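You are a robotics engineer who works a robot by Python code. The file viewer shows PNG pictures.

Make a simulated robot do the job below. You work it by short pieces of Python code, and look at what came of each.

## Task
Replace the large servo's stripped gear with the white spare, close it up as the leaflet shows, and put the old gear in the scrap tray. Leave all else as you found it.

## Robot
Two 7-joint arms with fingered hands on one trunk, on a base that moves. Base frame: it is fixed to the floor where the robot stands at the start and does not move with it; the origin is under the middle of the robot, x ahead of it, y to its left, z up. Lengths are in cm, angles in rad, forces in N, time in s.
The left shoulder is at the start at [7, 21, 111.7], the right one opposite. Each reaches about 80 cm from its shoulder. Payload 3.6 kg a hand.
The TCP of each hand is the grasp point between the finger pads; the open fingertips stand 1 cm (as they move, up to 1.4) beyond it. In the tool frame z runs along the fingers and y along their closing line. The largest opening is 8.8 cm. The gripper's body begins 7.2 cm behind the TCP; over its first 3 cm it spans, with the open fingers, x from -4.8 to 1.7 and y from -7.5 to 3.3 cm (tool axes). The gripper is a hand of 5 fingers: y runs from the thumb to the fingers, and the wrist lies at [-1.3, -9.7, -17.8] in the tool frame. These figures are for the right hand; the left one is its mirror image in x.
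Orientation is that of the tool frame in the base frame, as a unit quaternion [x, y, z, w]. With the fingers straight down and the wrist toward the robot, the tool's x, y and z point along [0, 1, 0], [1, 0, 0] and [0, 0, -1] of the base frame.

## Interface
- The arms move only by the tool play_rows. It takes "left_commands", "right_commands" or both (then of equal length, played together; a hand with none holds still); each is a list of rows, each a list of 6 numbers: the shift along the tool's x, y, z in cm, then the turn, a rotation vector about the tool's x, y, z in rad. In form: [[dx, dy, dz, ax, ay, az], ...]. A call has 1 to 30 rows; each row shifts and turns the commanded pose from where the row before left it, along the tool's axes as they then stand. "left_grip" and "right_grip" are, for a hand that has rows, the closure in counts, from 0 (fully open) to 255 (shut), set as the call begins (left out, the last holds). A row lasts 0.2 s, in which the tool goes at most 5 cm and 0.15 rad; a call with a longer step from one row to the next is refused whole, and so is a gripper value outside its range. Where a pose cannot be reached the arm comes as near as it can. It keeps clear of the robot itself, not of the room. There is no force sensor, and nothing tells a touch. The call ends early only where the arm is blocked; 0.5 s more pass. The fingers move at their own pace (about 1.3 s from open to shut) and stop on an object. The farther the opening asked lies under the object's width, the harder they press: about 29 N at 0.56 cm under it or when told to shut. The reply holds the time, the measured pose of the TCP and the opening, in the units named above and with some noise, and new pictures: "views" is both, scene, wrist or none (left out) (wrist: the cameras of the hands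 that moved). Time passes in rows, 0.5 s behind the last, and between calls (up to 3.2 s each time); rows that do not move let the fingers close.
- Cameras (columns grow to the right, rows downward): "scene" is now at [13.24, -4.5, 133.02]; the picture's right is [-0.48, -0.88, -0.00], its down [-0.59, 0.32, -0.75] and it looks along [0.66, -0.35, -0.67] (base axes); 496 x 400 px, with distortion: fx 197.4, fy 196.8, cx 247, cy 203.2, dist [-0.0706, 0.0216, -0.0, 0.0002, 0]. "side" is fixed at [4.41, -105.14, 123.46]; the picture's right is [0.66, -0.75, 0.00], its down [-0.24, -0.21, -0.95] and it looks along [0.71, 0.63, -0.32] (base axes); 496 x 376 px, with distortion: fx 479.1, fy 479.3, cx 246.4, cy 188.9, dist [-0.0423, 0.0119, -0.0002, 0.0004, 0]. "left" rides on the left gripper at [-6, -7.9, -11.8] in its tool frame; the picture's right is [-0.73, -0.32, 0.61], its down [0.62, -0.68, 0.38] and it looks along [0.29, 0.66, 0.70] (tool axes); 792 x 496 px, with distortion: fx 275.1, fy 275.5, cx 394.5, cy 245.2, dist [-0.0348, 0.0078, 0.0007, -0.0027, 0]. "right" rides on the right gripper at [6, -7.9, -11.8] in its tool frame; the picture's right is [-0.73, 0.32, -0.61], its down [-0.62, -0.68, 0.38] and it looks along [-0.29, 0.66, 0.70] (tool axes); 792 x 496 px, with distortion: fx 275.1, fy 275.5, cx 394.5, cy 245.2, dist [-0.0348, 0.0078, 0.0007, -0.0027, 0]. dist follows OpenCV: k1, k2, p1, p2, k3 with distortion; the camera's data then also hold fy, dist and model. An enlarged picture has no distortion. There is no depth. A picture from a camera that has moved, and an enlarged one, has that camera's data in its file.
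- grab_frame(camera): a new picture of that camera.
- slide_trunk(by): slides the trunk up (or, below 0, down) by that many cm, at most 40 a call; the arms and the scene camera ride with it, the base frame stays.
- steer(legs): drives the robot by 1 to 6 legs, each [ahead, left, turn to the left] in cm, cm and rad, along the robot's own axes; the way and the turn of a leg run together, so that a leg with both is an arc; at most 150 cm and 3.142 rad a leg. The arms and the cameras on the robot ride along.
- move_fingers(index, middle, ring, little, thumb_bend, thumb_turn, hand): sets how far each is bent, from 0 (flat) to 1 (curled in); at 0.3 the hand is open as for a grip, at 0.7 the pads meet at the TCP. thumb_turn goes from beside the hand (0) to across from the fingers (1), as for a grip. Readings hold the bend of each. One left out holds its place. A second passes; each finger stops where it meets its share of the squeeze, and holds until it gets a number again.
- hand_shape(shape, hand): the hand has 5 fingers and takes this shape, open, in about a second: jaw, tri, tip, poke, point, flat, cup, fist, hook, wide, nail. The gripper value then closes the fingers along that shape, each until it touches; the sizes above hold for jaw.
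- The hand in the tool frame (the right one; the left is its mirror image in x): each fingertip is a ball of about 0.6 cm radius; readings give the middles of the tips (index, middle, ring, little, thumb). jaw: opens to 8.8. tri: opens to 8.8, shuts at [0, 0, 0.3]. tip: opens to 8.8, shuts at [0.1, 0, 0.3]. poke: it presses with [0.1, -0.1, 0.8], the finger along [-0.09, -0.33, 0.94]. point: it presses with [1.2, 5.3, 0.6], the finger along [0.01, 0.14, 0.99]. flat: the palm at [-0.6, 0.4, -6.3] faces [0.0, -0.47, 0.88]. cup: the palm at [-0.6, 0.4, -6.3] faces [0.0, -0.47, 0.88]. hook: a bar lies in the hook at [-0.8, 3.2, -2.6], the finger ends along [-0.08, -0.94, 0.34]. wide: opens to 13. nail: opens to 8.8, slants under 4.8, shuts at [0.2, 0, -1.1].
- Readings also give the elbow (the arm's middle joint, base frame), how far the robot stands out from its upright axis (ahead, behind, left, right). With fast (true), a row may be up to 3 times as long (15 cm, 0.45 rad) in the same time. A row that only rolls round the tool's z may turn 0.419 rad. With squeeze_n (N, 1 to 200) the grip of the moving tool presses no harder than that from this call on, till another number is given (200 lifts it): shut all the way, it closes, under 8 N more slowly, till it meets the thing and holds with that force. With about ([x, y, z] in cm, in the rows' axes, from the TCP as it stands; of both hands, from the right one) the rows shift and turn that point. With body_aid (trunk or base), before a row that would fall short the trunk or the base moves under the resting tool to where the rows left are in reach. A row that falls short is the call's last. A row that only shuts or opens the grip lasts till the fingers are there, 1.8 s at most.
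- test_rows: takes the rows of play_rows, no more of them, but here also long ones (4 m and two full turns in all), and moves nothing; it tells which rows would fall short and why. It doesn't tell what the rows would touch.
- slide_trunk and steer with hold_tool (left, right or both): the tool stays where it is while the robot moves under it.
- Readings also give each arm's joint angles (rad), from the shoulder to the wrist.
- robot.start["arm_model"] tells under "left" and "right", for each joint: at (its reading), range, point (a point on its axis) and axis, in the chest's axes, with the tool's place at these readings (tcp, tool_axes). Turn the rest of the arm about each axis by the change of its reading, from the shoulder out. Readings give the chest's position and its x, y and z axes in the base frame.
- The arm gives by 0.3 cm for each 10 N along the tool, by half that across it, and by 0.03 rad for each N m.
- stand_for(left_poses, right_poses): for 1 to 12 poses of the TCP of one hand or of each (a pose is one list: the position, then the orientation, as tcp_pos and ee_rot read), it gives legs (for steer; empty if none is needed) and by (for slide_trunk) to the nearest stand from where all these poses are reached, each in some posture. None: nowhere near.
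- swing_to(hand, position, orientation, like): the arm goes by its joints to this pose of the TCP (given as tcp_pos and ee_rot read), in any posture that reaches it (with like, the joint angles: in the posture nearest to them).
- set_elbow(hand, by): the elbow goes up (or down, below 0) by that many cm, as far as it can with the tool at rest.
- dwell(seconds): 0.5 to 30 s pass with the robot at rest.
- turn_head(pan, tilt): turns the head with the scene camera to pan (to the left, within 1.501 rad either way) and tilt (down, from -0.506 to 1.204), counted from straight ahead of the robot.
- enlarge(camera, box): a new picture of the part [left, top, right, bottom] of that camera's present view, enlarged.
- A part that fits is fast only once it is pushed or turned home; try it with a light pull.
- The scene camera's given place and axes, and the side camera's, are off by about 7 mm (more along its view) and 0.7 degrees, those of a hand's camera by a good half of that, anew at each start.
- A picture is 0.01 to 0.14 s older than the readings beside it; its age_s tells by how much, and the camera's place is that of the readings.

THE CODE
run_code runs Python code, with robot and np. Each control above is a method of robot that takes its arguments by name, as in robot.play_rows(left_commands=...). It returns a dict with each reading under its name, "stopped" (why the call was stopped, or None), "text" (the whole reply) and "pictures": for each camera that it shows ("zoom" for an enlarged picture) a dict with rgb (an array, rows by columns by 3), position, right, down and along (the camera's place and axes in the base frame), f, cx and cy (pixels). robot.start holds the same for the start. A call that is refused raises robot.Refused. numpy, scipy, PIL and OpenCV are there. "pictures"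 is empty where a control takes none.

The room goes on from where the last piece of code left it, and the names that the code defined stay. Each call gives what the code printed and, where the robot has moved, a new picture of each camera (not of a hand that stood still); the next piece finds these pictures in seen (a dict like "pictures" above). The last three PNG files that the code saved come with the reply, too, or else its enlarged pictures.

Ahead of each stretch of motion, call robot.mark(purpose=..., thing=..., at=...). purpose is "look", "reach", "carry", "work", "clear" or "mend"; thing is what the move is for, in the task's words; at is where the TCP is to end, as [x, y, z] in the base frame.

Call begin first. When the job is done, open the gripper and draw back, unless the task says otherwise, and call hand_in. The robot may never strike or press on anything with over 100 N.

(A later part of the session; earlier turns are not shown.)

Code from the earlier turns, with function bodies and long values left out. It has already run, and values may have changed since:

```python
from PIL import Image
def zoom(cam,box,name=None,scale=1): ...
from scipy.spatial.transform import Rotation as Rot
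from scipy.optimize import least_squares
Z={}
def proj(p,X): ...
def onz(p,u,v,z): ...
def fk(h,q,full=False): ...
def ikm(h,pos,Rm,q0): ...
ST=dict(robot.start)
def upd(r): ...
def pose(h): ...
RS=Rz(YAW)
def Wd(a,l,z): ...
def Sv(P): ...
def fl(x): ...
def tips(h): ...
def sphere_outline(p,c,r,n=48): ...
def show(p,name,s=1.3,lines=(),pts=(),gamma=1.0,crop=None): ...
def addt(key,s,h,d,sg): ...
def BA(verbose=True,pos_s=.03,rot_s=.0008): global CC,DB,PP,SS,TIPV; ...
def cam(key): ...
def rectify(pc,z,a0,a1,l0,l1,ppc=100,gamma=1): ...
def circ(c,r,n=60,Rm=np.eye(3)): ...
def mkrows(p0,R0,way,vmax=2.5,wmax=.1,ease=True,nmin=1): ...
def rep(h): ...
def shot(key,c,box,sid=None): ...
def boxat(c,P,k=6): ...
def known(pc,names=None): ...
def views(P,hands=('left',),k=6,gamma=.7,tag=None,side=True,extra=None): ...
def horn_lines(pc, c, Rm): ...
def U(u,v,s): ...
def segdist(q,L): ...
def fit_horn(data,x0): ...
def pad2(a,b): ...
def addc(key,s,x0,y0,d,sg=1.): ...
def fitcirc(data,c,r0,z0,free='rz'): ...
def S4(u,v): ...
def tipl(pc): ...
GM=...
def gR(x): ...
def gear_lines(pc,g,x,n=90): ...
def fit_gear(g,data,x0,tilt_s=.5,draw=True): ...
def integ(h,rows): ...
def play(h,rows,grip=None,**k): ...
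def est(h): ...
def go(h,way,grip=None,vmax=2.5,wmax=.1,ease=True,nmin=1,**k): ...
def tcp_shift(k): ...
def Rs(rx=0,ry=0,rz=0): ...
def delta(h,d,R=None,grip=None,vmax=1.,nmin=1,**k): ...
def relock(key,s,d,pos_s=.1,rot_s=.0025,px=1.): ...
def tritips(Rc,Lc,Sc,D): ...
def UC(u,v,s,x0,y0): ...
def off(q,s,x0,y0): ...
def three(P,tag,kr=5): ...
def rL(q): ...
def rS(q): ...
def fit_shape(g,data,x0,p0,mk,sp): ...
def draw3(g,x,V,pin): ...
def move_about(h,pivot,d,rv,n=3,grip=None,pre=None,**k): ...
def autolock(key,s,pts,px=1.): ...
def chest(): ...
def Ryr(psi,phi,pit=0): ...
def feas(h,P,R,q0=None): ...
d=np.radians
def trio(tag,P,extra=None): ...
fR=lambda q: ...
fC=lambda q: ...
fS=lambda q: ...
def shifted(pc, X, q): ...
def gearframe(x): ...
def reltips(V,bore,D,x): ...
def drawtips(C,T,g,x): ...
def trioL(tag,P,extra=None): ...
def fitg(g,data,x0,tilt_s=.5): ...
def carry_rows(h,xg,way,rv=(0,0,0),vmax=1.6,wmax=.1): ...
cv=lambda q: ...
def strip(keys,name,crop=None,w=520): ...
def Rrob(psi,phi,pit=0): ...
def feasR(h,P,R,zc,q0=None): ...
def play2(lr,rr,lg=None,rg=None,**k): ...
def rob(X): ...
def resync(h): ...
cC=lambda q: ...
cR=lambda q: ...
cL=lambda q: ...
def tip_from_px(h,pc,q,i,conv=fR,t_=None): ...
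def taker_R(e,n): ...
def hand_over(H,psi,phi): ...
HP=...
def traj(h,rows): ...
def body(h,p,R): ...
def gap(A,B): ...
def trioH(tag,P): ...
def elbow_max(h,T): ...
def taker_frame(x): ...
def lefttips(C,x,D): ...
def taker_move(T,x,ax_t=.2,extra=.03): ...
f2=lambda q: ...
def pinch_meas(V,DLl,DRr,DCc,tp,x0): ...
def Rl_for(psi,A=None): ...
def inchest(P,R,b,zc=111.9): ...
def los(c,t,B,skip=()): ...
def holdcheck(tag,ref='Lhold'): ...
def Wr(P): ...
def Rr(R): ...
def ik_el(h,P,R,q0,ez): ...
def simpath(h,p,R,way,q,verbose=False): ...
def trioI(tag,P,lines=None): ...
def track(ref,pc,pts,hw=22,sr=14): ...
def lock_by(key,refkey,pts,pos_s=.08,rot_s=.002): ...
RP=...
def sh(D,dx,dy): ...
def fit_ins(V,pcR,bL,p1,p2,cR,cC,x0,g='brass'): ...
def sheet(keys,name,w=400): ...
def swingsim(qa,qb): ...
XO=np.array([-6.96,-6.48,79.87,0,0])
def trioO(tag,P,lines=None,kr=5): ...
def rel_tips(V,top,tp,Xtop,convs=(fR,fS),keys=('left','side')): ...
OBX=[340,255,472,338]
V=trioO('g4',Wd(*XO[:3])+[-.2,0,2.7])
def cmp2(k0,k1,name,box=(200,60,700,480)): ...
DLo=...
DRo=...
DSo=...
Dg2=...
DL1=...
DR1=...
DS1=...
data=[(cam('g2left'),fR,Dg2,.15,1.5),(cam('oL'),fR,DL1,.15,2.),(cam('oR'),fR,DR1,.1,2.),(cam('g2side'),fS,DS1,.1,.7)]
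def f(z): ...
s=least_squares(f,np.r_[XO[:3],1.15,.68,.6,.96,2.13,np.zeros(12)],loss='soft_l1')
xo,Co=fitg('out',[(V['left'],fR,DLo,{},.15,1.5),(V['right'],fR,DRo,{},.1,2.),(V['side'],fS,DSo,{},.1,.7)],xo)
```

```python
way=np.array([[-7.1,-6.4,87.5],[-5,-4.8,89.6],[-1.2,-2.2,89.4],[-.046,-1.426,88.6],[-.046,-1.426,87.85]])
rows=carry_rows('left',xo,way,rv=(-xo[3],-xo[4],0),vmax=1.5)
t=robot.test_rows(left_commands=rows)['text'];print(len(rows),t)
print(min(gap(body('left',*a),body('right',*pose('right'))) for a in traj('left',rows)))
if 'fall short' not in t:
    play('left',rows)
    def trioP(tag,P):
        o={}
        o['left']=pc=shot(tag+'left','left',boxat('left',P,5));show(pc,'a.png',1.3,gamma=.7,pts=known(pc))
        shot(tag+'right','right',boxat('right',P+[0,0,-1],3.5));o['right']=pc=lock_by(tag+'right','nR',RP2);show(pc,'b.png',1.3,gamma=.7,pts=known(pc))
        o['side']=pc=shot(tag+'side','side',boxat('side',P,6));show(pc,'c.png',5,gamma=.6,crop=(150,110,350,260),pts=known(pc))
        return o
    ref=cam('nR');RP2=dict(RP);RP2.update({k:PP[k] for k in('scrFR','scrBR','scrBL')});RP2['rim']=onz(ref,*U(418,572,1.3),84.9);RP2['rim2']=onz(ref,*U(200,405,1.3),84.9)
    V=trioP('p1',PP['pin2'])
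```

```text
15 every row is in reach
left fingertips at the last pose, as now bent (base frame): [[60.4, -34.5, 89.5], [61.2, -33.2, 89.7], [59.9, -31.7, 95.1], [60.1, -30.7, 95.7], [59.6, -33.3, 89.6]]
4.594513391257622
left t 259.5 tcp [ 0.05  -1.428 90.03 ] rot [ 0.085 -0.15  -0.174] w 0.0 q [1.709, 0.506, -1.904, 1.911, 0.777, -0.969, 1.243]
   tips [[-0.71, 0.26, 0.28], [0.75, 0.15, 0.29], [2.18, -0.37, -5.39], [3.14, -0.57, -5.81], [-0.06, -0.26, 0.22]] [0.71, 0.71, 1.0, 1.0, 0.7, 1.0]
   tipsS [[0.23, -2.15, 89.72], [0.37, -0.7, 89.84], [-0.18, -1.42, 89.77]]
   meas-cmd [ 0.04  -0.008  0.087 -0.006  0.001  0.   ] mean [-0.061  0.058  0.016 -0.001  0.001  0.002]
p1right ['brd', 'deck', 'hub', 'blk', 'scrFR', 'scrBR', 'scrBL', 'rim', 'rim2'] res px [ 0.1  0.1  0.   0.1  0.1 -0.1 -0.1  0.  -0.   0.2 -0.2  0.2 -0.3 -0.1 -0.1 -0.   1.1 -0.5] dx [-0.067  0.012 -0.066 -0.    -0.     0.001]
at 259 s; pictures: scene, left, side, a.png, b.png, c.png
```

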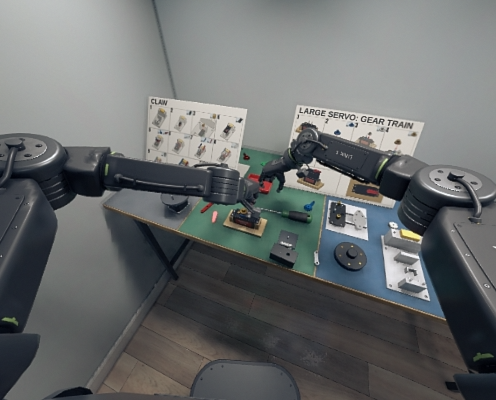

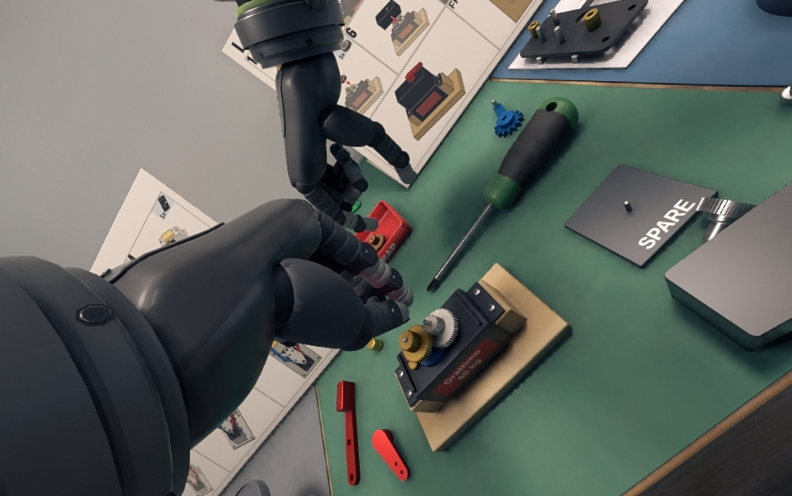

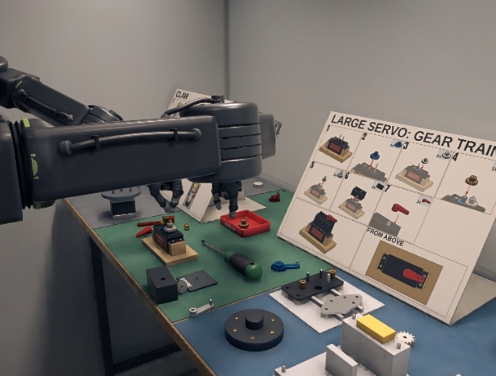

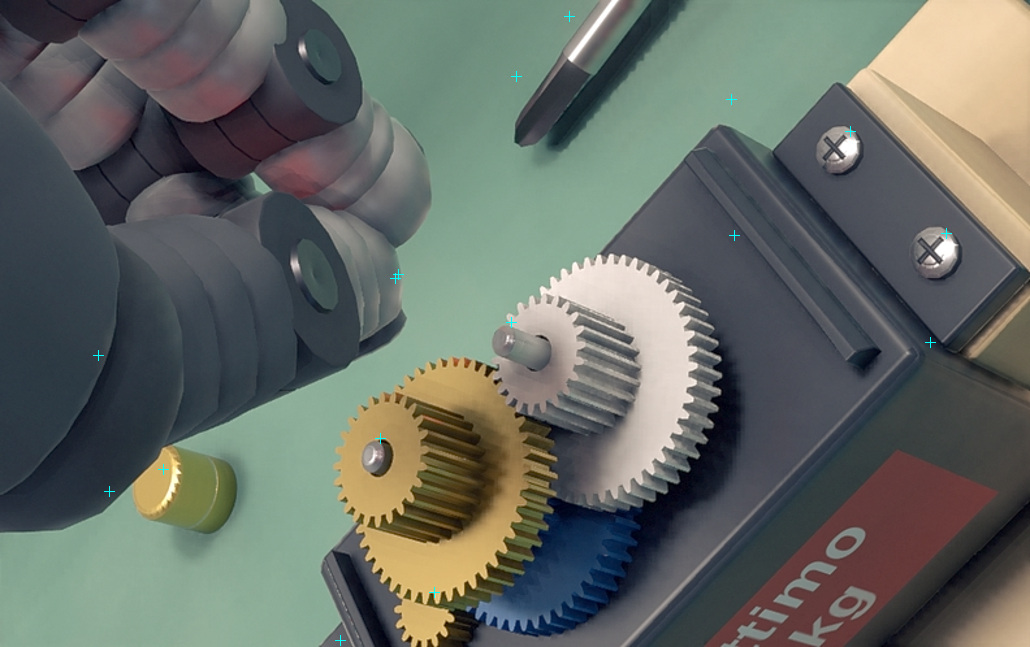

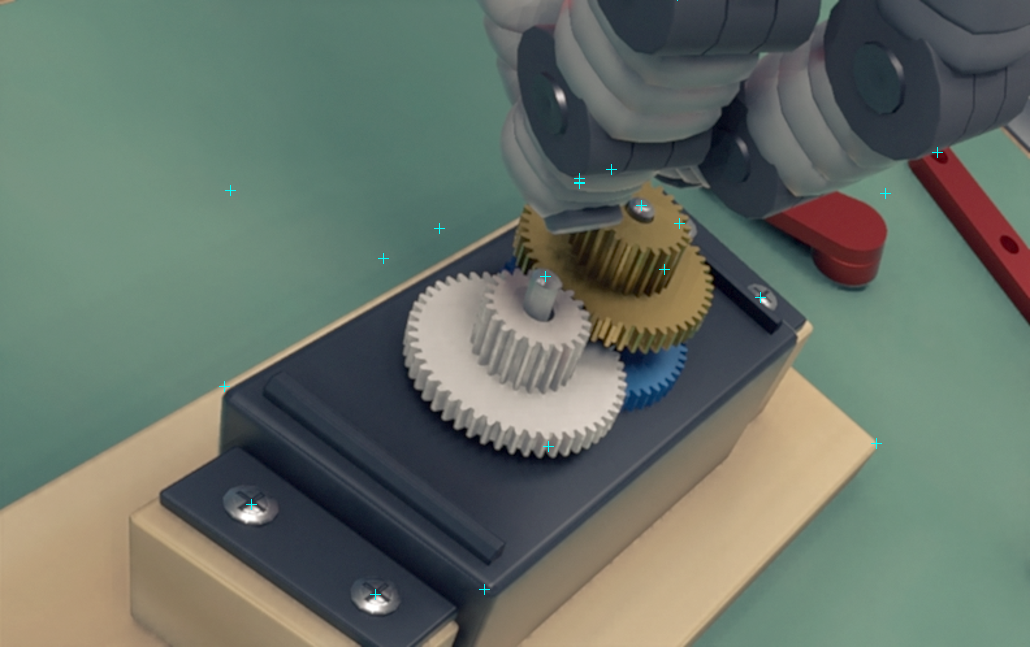

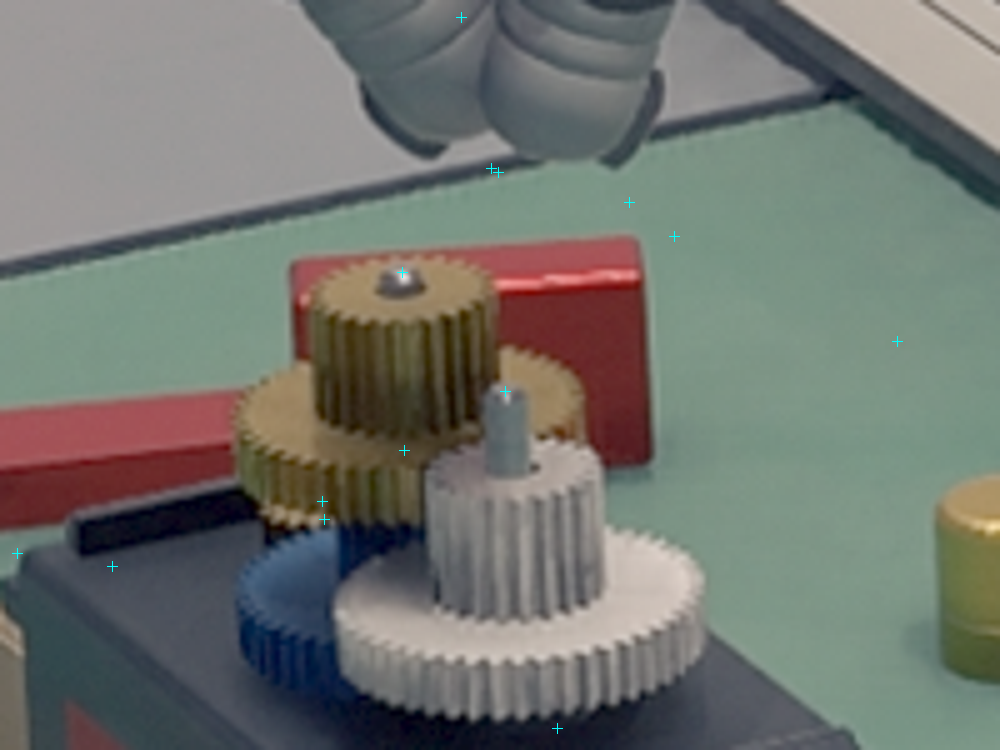

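```python
PX=Wd(-4.3,-18.3,81)
pc=shot('mL','left',boxat('left',Wd(-5,-16.5,81),3.5));show(pc,'a.png',1.3,gamma=.7,pts=known(pc))
shot('mR','right',[0,250,260,413]);SS['mR']=SS['p1right'].copy();pc=cam('mR');show(pc,'b.png',1.3,gamma=.7,pts=known(pc))
pc=shot('mS','side',boxat('side',PX,6));show(pc,'c.png',2,gamma=.6,pts=known(pc))
```

```text
at 259 s; pictures: a.png, b.png, c.png
```

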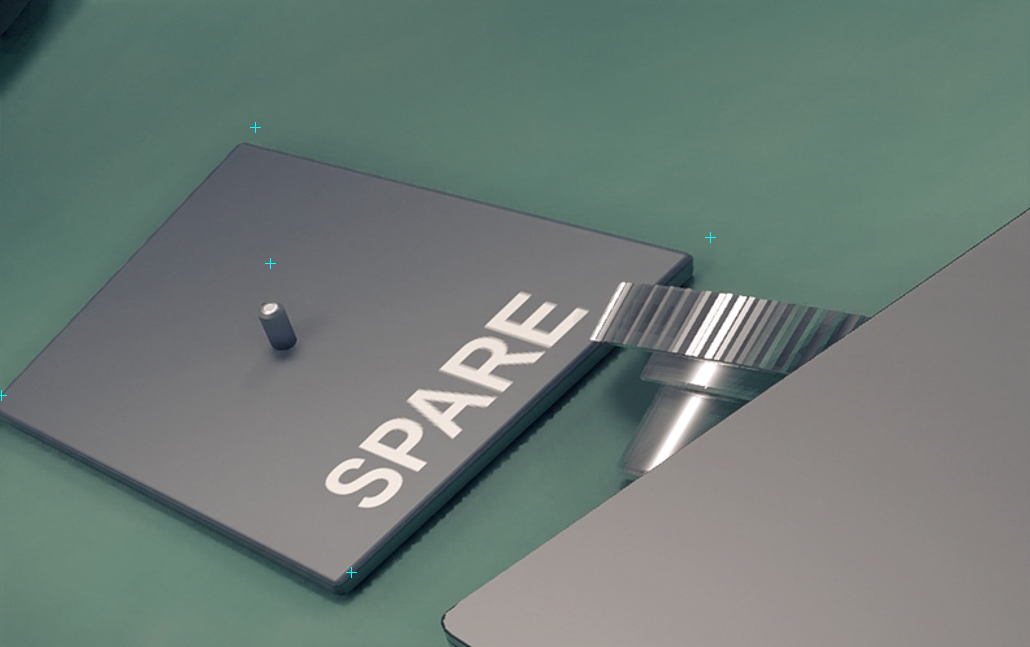

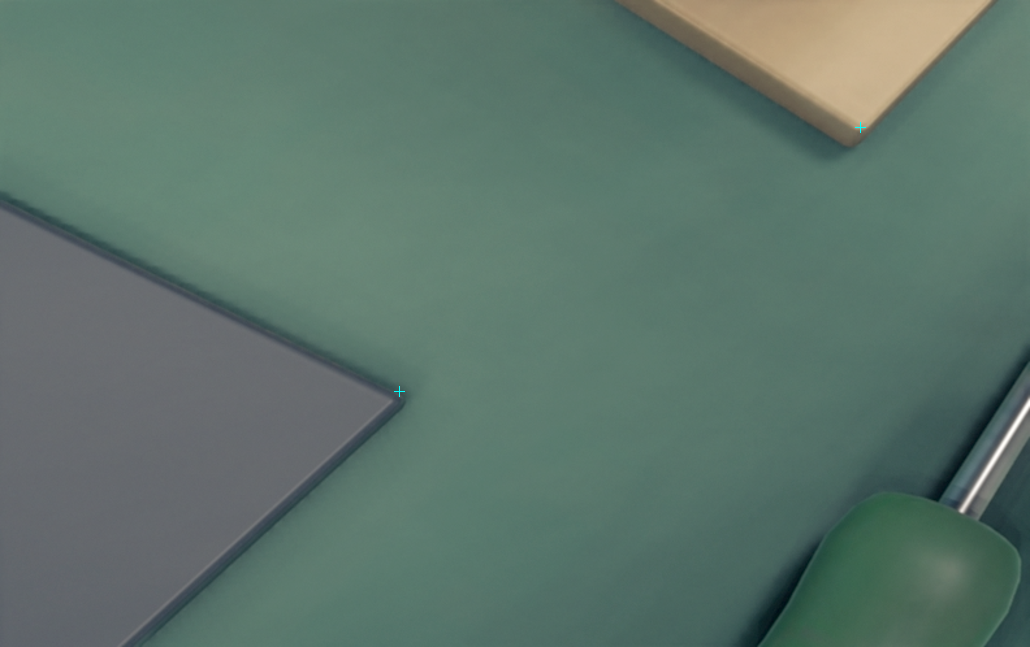

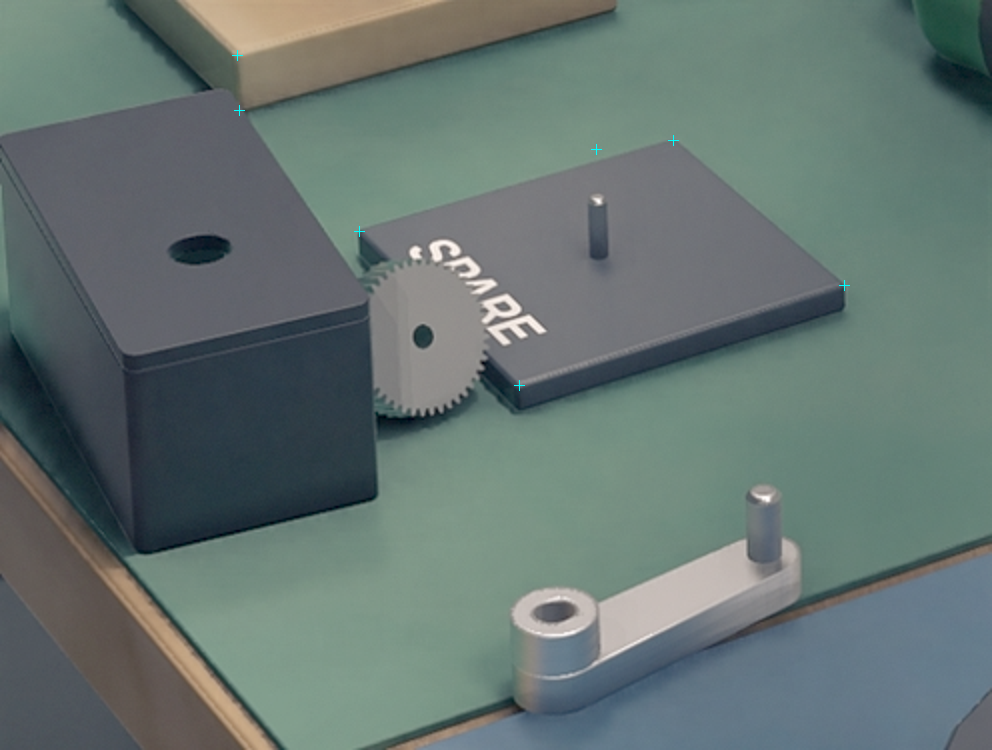

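```python
cmp2('Oh0','Oh1','a.png')
pc=shot('mC','scene',boxat('scene',PX,6));show(pc,'b.png',2,gamma=.6,pts=known(pc))
show(robot.grab_frame(camera='right')['pictures']['right'],'c.png',1.2,gamma=.7)
```

```text
at 259 s; pictures: a.png, b.png, c.png
```

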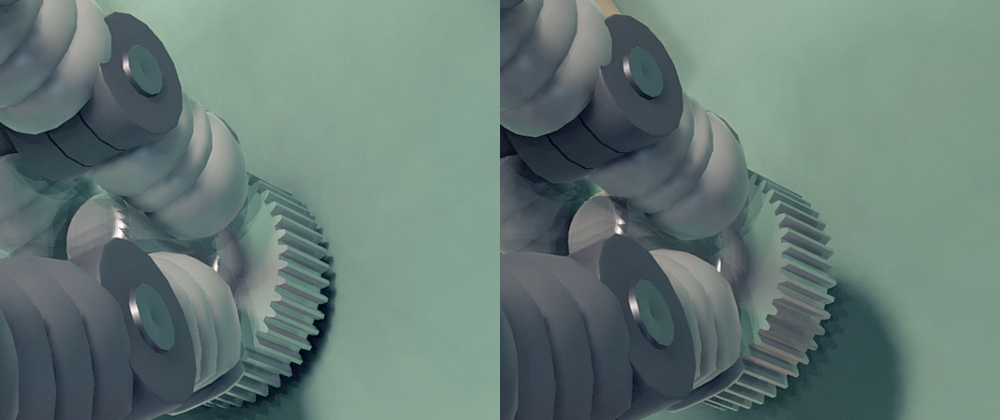

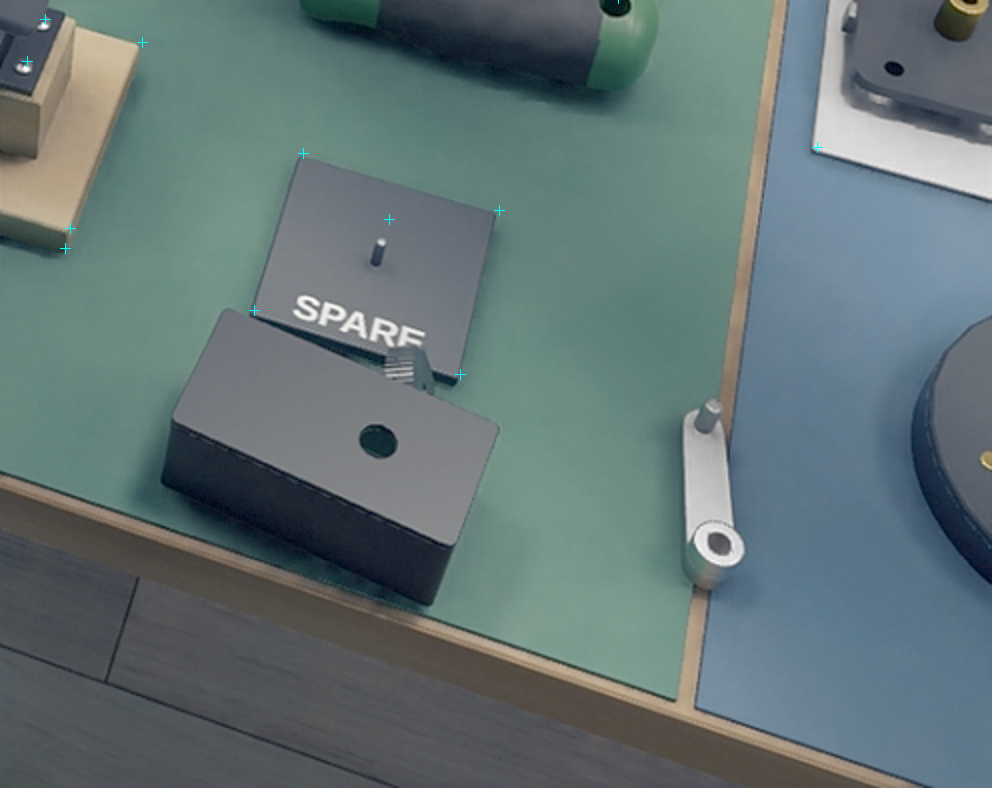

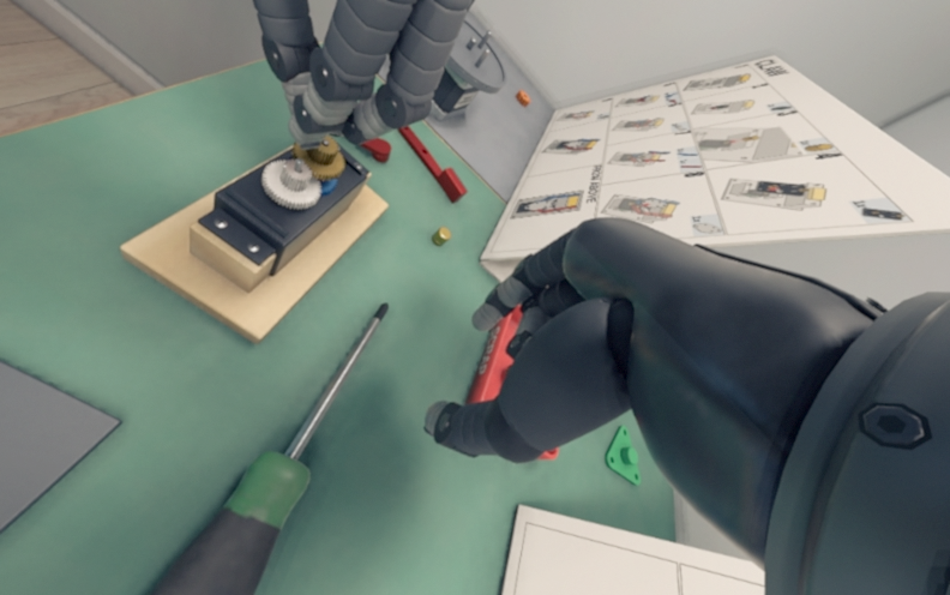

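```python
CW,CL,CH=3.54,7.16,3.26
def covR(x): return RS@Rot.from_rotvec(x[3:6]).as_matrix()
def cov_lines(pc,x):
    """x: top centre (servo frame) + rotvec"""
    c_=Wd(*x[:3]);R=covR(x);w,l=CW/2,CL/2;K={'FL':(-w,l),'BL':(w,l),'BR':(w,-l),'FR':(-w,-l)};o={}
    P=lambda k,z:c_+R@[*K[k],z]
    for n,(i,j) in {'F':('FL','FR'),'B':('BL','BR'),'L':('FL','BL'),'R':('FR','BR')}.items():
        o['t'+n]=proj(pc,np.array([P(i,0),P(j,0)]));o['b'+n]=proj(pc,np.array([P(i,-CH),P(j,-CH)]))
    for k in K: o['v'+k]=proj(pc,np.array([P(k,0),P(k,-CH)]))
    o['hole']=proj(pc,c_+circ([0,-1.09,0],.45,40)@R.T);return o
def fit_cov(data,x0,tilt_s=.003,zprior=None):
    n=len(data)
    def cams(z):
        o=[]
        for i,dd in enumerate(data):
            p=dict(dd[0]);p['position']=np.array(p['position'])+z[6+3*i:9+3*i];o.append(p)
        return o
    def f(z):
        x=z[:6];out=[]
        for i,(pc,(_,cv,dd,lm,ps,sg)) in enumerate(zip(cams(z),data)):
            L=cov_lines(pc,x)
            for k,q in dd.items():
                if k=='c': out+=list(2*(proj(pc,Wd(*x[:3])+covR(x)@[0,-1.09,0])-cv(q))/sg)
                else:
                    a,b=L[k][0],L[k][-1];nn=np.array([a[1]-b[1],b[0]-a[0]]);nn/=np.linalg.norm(nn);out+=[(np.array(cv(p))-a)@nn/sg for p in q]
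            for k,q in lm.items(): out+=list(2*(proj(pc,PP[k])-cv(q))/sg)
            out+=list(z[6+3*i:9+3*i]/ps)
        return np.r_[out,x[3:5]/tilt_s,[] if zprior is None else [(x[2]-zprior)/.04]]
    s=least_squares(f,np.r_[x0,np.zeros(3*n)],loss='soft_l1');x=s.x[:6];sd=np.sqrt(np.diag(np.linalg.inv(s.jac.T@s.jac)))[:6]
    print('cover top',x[:3],'rot',x[3:],'rms',round(np.sqrt(np.mean(s.fun**2)),2),'sd',sd,'\n cam shifts',(s.x[6:].reshape(-1,3)@RS).round(2).tolist());return x,cams(s.x)
xc,Cc=fit_cov([(cam('mS'),f2,{'c':(200,249),'tF':[(20,170),(110,330)],'tB':[(250,118),(350,270)],'tR':[(170,347),(330,309)],'tL':[(30,129),(190,95)],'bR':[(170,549),(350,503)]},{'pad_BR':(844,286),'pad_FR':(519,386)},.1,1.),
 (cam('mC'),f2,{'c':(378,441),'tF':[(200,431),(420,531)],'tB':[(260,321),(470,413)],'tR':[(492,450),(460,525)],'tL':[(218,327),(182,400)]},{'pad_BR':(497,212),'pad_FR':(458,378),'pad_BL':(302,156)},.3,1.)],np.array([-7.4,-15,83.13,0,0,-.1]),zprior=83.13)
show(Cc[0],'a.png',2,gamma=.6,lines=cov_lines(Cc[0],xc).values());show(Cc[1],'b.png',2,gamma=.6,lines=cov_lines(Cc[1],xc).values())
pcL=shifted(cam('mL'),PP['pad_FR'],fR((689,256)))
DLo={'wb':[(622,283),(700,290),(780,302),(860,316)],'wt':[(591,339),(650,349),(720,361),(780,373)],'ct':[(641,378),(700,391),(745,400)]}
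DSo={'b':(423,336),'wb':[(423,259),(465,280),(487,340),(470,392),(420,416),(378,405),(385,272)]}
xo,Co=fitg('out',[(pcL,fR,DLo,{},.05,2),(Cc[0],f2,DSo,{},.03,1)],np.array([-4.8,-17,81,-2.0,0]),tilt_s=50)
a_=RS.T@gR(xo)[:,2];print('az',np.degrees(np.arctan2(a_[1],a_[0])),'el',np.degrees(np.arcsin(a_[2])))
show(Co[0],'c.png',1.3,gamma=.7,lines=list(gear_lines(Co[0],'out',xo).values())+list(cov_lines(Co[0],xc).values()))
show(Cc[0],'a.png',2,gamma=.6,lines=list(cov_lines(Cc[0],xc).values())+list(gear_lines(Cc[0],'out',xo).values()))
```

```text
cover top [ -7.794 -14.955  83.135] rot [-0.001 -0.001 -0.127] rms 0.71 sd [0.02  0.025 0.021 0.003 0.003 0.006] 
 cam shifts [[-0.01, -0.04, 0.02], [0.09, -0.04, 0.03]]
out bottom [ -4.885 -16.888  81.177] tilt [-2.004 -0.355] rms 0.87 sd [0.036 0.046 0.041 0.013 0.034] 
 cam shifts [[-0.02, -0.0, -0.01], [0.01, 0.0, 0.0]]
az 100.05146314386872 el -26.60234149520413
at 259 s; pictures: b.png, c.png, a.png
```

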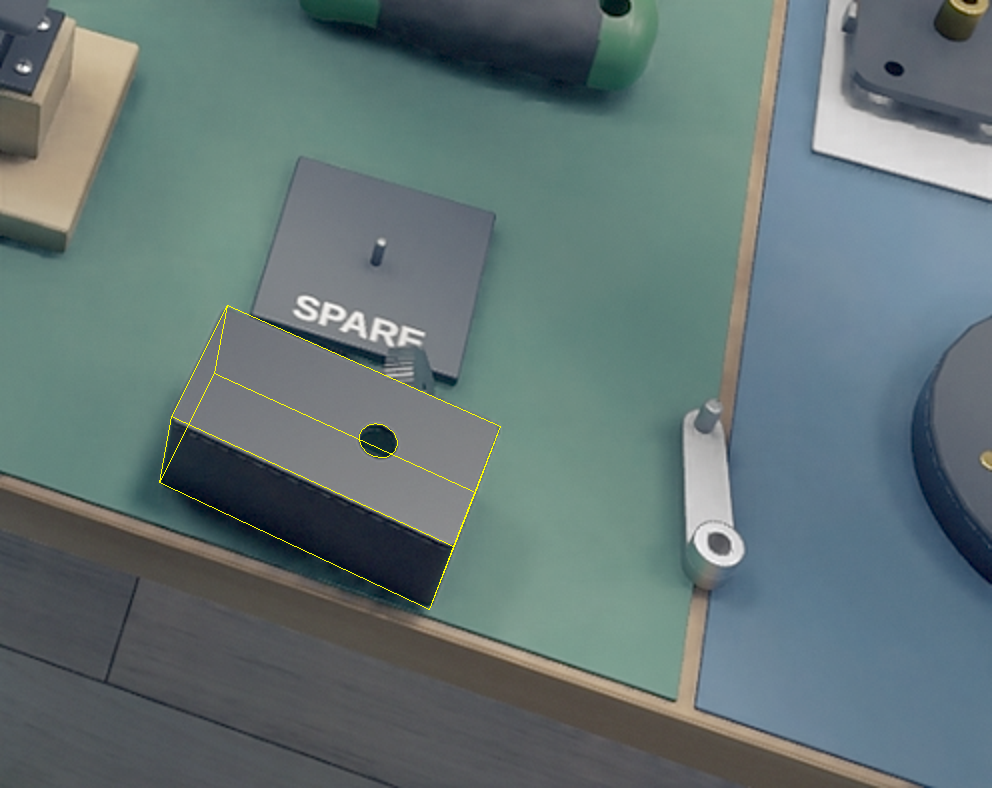

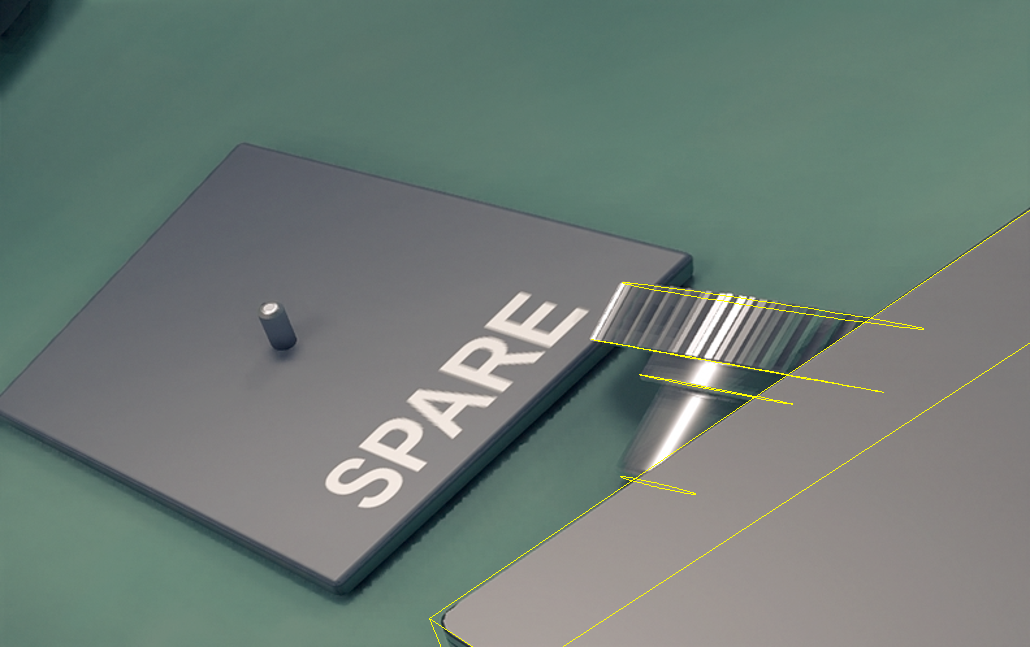

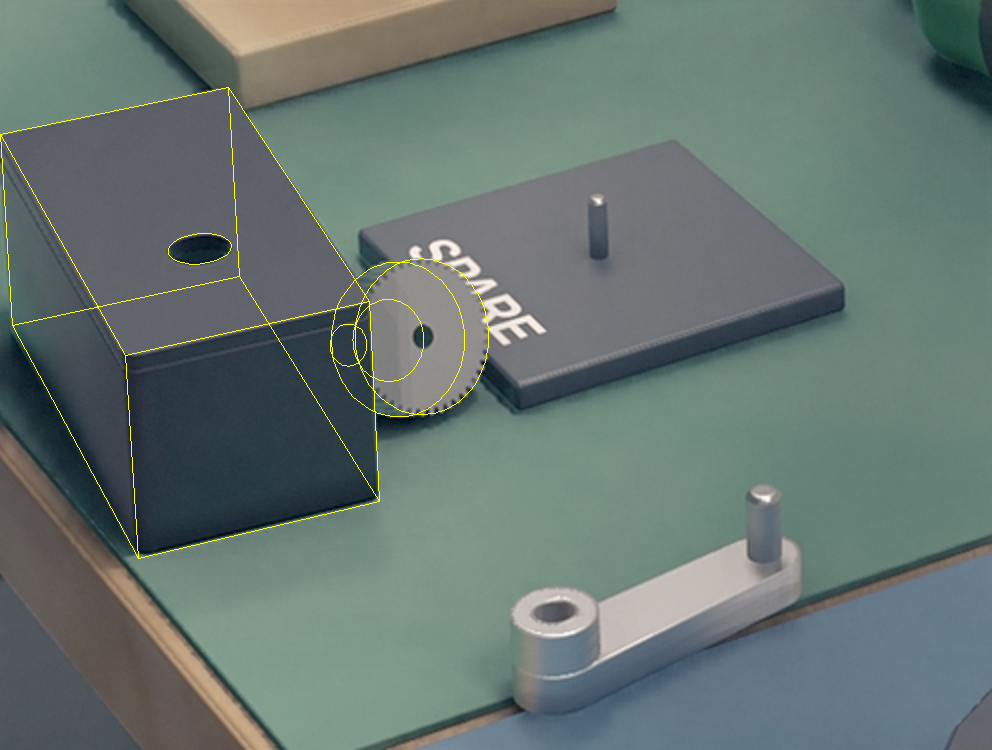

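```python
Rc=Ryr(d(90)+xc[5],0);PC=Wd(xc[0],xc[1],82.4)
way=[(Wd(4,-14,90),Ryr(d(88),0)),(PC+[0,0,5.5],Rc),(PC+[0,0,2.],Rc)]
rows=mkrows(*est('right'),way+[(PC,Rc)],vmax=2.8)
print(len(rows),robot.test_rows(right_commands=rows)['text'])
print(min(gap(body('right',*a),body('left',*pose('left'))) for a in traj('right',rows)))
q,_,_=simpath('right',*est('right'),way+[(PC,Rc)],np.array(ST['right_joint angles']),True)
print(simpath('right',PC,Rc,[(PC+[0,0,7],Rc),(Wd(10.7,-6,88.6),Ryr(d(90),0)),(Wd(0,-.3,93),Ryr(d(90),0)),(Wd(0,-.3,87.2),Ryr(d(90),0))],q))
```

```text
14 every row is in reach
right fingertips at the last pose, as now bent (base frame): [[50.2, -42.0, 82.1], [49.7, -44.9, 86.3], [50.9, -45.8, 87.1], [51.7, -46.2, 87.6], [48.1, -46.9, 82.1]]
2.768284575977976
[61. -7. 89.] [ 1.59  0.48 -1.79  1.18 -1.04  0.87  2.38] 0.0 [ 35. -33. 112.]
[59. -9. 89.] [ 1.63  0.58 -1.82  1.35 -1.07  0.83  2.45] 0.0 [ 34. -35. 113.]
[ 57. -10.  90.] [ 1.66  0.68 -1.84  1.5  -1.11  0.8   2.51] 0.0 [ 32. -38. 113.]
[ 54. -12.  90.] [ 1.7   0.77 -1.87  1.63 -1.15  0.77  2.57] 0.0 [ 31. -40. 114.]
[ 51. -11.  89.] [ 1.73  0.81 -1.92  1.77 -1.25  0.71  2.72] 0.0 [ 30. -41. 114.]
[ 49. -10.  89.] [ 1.76  0.85 -1.97  1.9  -1.37  0.65  2.88] 0.0 [ 29. -42. 115.]
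[ 46. -10.  88.] [ 2.04  0.75 -2.34  2.02 -1.33  0.39  3.  ] 0.0 [ 29. -40. 121.]
[43. -9. 88.] [ 2.19  0.63 -2.57  2.11 -1.22  0.2   3.  ] 0.68 [ 29. -38. 125.]
[43. -9. 85.] [ 2.11  0.62 -2.57  2.08 -1.27  0.16  3.  ] 1.11 [ 30. -38. 123.]
[43. -9. 82.] [ 2.02  0.61 -2.57  2.03 -1.32  0.13  3.  ] 1.38 [ 31. -37. 121.]
(array([ 1.818,  0.302, -2.167,  1.456, -0.904,  0.492,  2.629]), np.float64(4.440892098500626e-16), np.float64(1.1018722819938445))
at 259 s; pictures: scene, side
```

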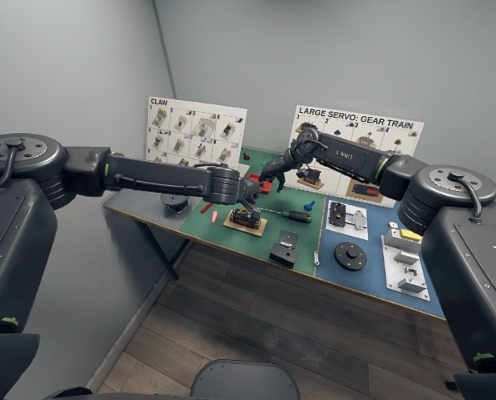

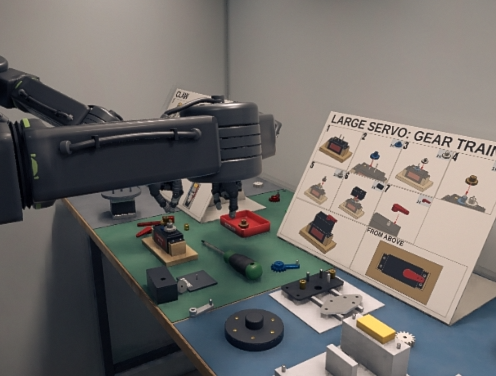

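```python
qr=np.array(ST['right_joint angles']);c,A=chest()
for roll in (-25,-15,0,15,25):
  for pit in (0,-.08):
    Rc_=Ryr(d(90)+xc[5],d(roll),pit)
    q,mm,ee=simpath('right',*est('right'),[(Wd(4,-14,90),Ryr(d(88),d(roll/2))),(PC+[0,0,5.5],Rc_),(PC,Rc_)],qr)
    print(roll,pit,q.round(2),round(mm,2),round(ee,2))
BLh=body('left',*pose('left'))
qb,e,m=ikm('right',A.T@(PC+[0,0,9]-c),A.T@Rc,np.array([1.5,.7,-1.6,1.9,1.7,-.7,.1]));print(qb,m)
for s in np.linspace(0,1,9):
    q=qr+s*(qb-qr);pp,RR,Pj=fk('right',q,True);pp=c+A@pp;RR=A@RR;B=body('right',pp,RR);Bs=Sv(B)
    print(' ',round(s,2),Sv(pp).round(1),'low',(Bs[:,2]-HP[:,3]).min().round(1),'gap',round(gap(B,BLh),1),'amax',(Bs[:,0]+HP[:,3]).max().round(1))
```

```text
-25 0 [ 0.44  0.71 -0.81  2.31 -2.62  1.26  2.98] 0.0 0.06
-25 -0.08 [ 0.37  0.74 -0.76  2.32 -2.63  1.16  2.97] 0.0 0.0
-15 0 [ 0.47  0.71 -0.74  2.24 -2.39  1.28  2.96] 0.0 0.15
-15 -0.08 [ 0.41  0.74 -0.71  2.25 -2.39  1.17  2.95] 0.0 0.0
0 0 [ 2.02  0.61 -2.57  2.03 -1.32  0.13  3.  ] 0.0 1.38
0 -0.08 [ 2.    0.67 -2.57  2.05 -1.38  0.06  3.  ] 0.0 1.28
15 0 [ 1.59  0.86 -2.    1.92 -1.25  0.57  2.86] 0.1 0.0
15 -0.08 [ 1.54  0.91 -1.96  1.93 -1.2   0.52  2.76] 0.18 0.0
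25 0 [ 1.48  0.85 -1.9   1.79 -0.99  0.7   2.68] 0.24 0.0
25 -0.08 [ 1.43  0.89 -1.85  1.8  -0.94  0.67  2.57] 0.33 0.0
[ 1.514  0.965 -1.592  2.167  1.454 -0.887  0.084] 0.3458799583868206
  0.0 [10.6 -5.  88.6] low 87.6 gap 4.3 amax 17.8
  0.12 [ 8.7 -0.7 92.5] low 90.7 gap 3.8 amax 16.2
  0.25 [ 8.1  1.4 96.9] low 94.6 gap 3.5 amax 14.3
  0.38 [  8.6   1.4 100.2] low 97.7 gap 4.7 amax 12.6
  0.5 [  9.2  -0.2 101.3] low 98.7 gap 5.1 amax 12.9
  0.62 [  8.6  -2.8 100. ] low 97.5 gap 4.6 amax 12.2
  0.75 [ 5.7 -6.2 97. ] low 94.9 gap 3.5 amax 9.6
  0.88 [  0.  -10.2  93.7] low 92.1 gap 1.5 amax 4.6
  1.0 [ -7.8 -15.   91.4] low 90.4 gap 2.4 amax -1.7
at 259 s; pictures: none, as the robot has not moved
```

```python
Rc=Ryr(d(90)+xc[5],d(22));PC=Wd(xc[0],xc[1],82.1)-Rc@np.array([0,0,.22])
way=[(Wd(4,-14.5,89.5),Ryr(d(88),d(11))),(PC+[0,0,5.],Rc),(PC+[0,0,1.6],Rc)]
rows=mkrows(*est('right'),way,vmax=2.6)
t=robot.test_rows(right_commands=rows)['text'];print(len(rows),t)
g=min(gap(body('right',*a),body('left',*pose('left'))) for a in traj('right',rows));print(g)
if 'fall short' not in t and g>2.5:
    robot.mark(purpose='mend',thing='cover (it blocks the fallen output gear)',at=fl(PC))
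    upd(robot.hand_shape(shape='tri',hand='right'))
    play('right',rows,grip=0)
    def tipl(pc,h): return [sphere_outline(pc,t,r_) for t,r_ in zip(tips(h)[[0,1,4]],(.57,.57,.68))]
    def trioC(tag,x,P=None,k=3.2):
        P=Wd(*x[:3])+[0,0,-1] if P is None else P;o={}
        o['right']=pc=shot(tag+'right','right',boxat('right',P,2.5));show(pc,'a.png',1.3,gamma=.7,lines=list(cov_lines(pc,x).values())+tipl(pc,'right'))
        o['left']=pc=shot(tag+'left','left',boxat('left',P,2.5));show(pc,'b.png',1.3,gamma=.7,lines=list(cov_lines(pc,x).values())+tipl(pc,'right'))
        o['scene']=pc=shot(tag+'scene','scene',boxat('scene',P,6));show(pc,'c.png',2,gamma=.6,lines=list(cov_lines(pc,x).values())+tipl(pc,'right'))
        return o
    V=trioC('k1',xc)
```

```text
14 every row is in reach
right fingertips at the last pose, as now bent (base frame): [[50.1, -42.0, 83.6], [51.1, -45.5, 87.2], [52.4, -46.4, 87.5], [53.3, -46.9, 87.6], [48.1, -46.8, 83.6]]
3.157521525898603
right t 263.8 tcp [ -7.928 -14.86   84.   ] rot [0.317 0.278 1.422] w 8.58 q [1.541, 0.869, -1.909, 1.866, -1.077, 0.681, 2.773]
   tips [[0.71, 4.87, 0.22], [-0.73, 5.01, 0.39], [-2.12, -0.61, -4.7], [-2.99, -0.73, -5.17], [-0.07, -4.96, 0.04]] [0.31, 0.3, 0.95, 0.96, 0.33, 0.97]
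   tipsS [[-8.03, -9.93, 84.06], [-6.75, -9.96, 83.36], [-8.52, -19.78, 83.94]]
   meas-cmd [-0.075  0.124  0.035 -0.001  0.003 -0.002] mean [ 0.068  0.063 -0.048 -0.001  0.002 -0.   ]
at 264 s; pictures: scene, right, side, a.png, b.png, c.png
```

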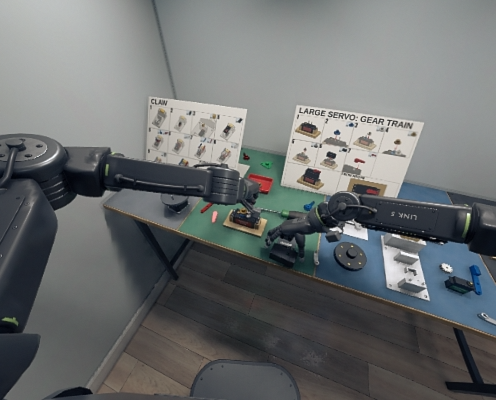

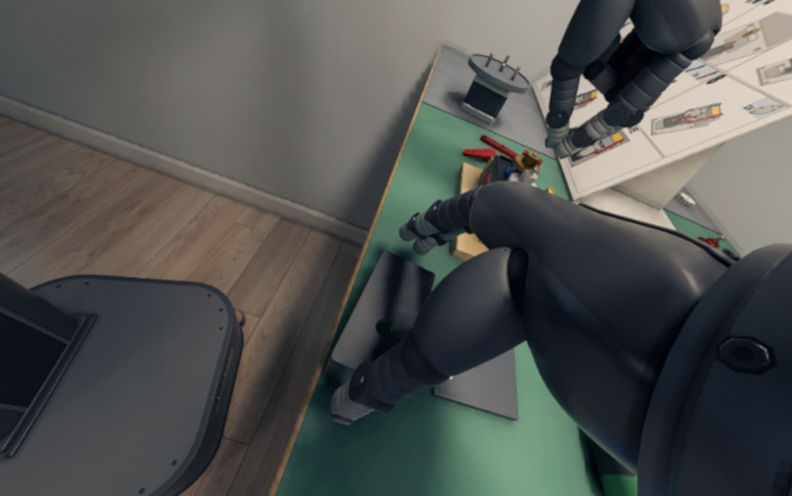

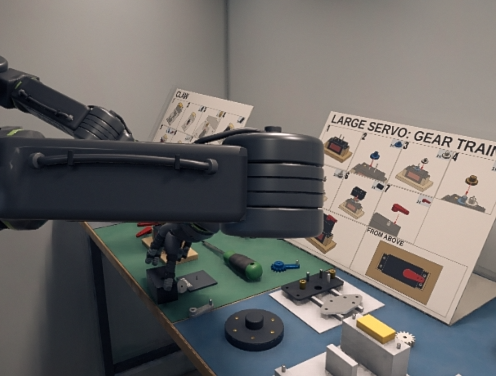

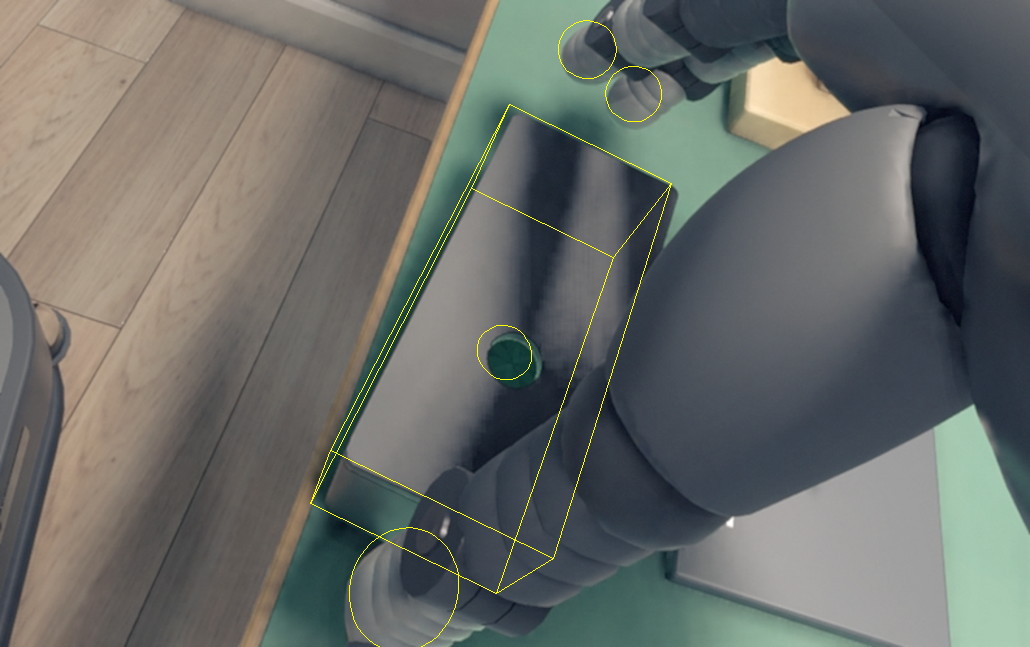

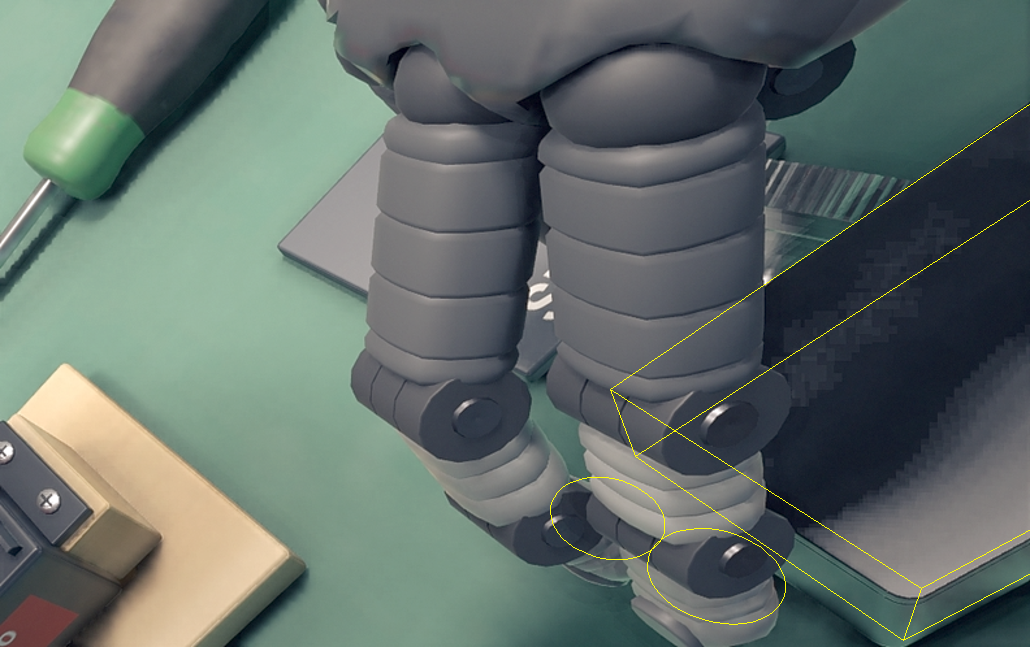

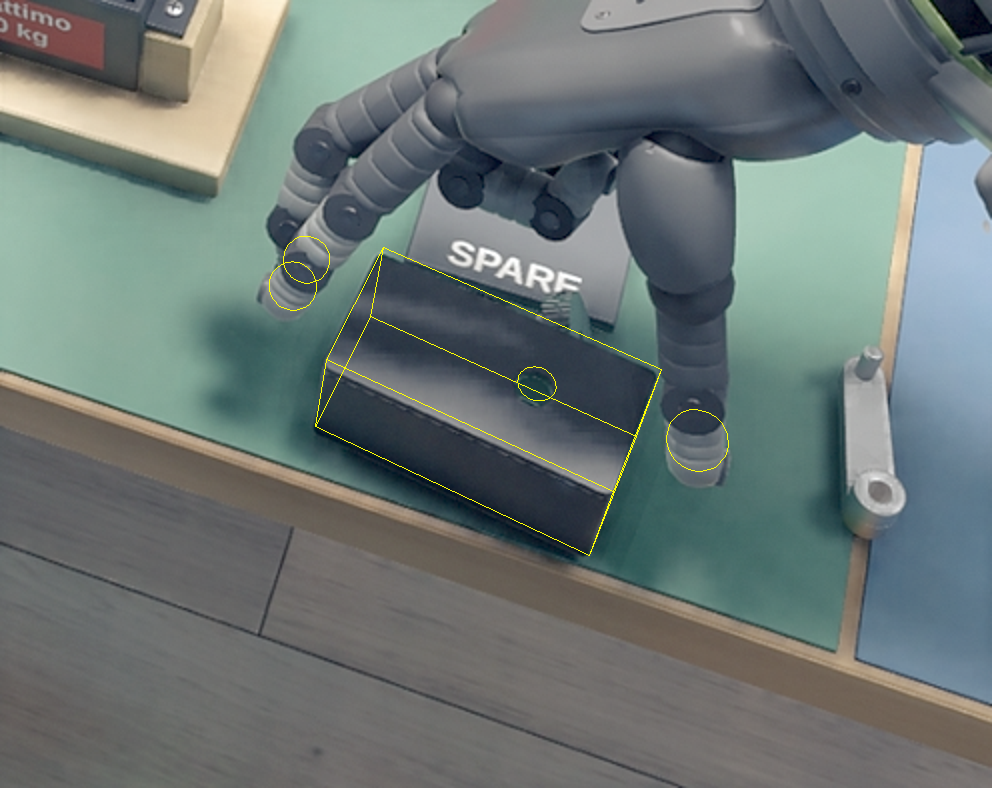

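```python
delta('right',[.22,-.08,-1.55],nmin=3)
play('right',[[0,0,0,0,0,0]],grip=255,squeeze_n=10)
V=trioC('k2',xc)
pc=shot('k2side','side',boxat('side',Wd(*xc[:3]),6));show(pc,'b.png',2,gamma=.6,lines=list(cov_lines(pc,xc).values()))
```

```text
right t 265.0 tcp [ -7.567 -14.927  82.38 ] rot [0.317 0.278 1.422] w 8.58 q [1.503, 0.857, -1.909, 1.829, -1.073, 0.667, 2.733]
   tips [[0.71, 4.87, 0.22], [-0.73, 5.01, 0.39], [-2.12, -0.61, -4.7], [-2.99, -0.73, -5.17], [-0.07, -4.96, 0.04]] [0.31, 0.3, 0.95, 0.96, 0.33, 0.97]
   tipsS [[-7.67, -10.0, 82.44], [-6.39, -10.03, 81.74], [-8.16, -19.85, 82.32]]
   meas-cmd [ 0.063  0.135 -0.035 -0.001  0.003 -0.002] mean [ 0.067  0.081 -0.045 -0.001  0.002 -0.001]
right t 266.2 tcp [ -7.57  -14.917  82.37 ] rot [0.317 0.278 1.422] w 6.87 q [1.503, 0.857, -1.909, 1.829, -1.073, 0.667, 2.733]
   tips [[0.75, 3.74, 0.32], [-0.58, 3.87, 0.27], [-2.12, -0.61, -4.7], [-3.05, -0.63, -5.27], [0.0, -4.33, 0.29]] [0.41, 0.4, 0.96, 0.97, 0.37, 0.98]
   tipsS [[-7.89, -11.1, 82.36], [-6.64, -11.14, 81.9], [-8.24, -19.2, 82.1]]
   meas-cmd [ 0.061  0.145 -0.045 -0.001  0.003 -0.002] mean [ 0.066  0.094 -0.045 -0.001  0.002 -0.001]
at 266 s; pictures: scene, right, side, a.png, c.png, b.png
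```

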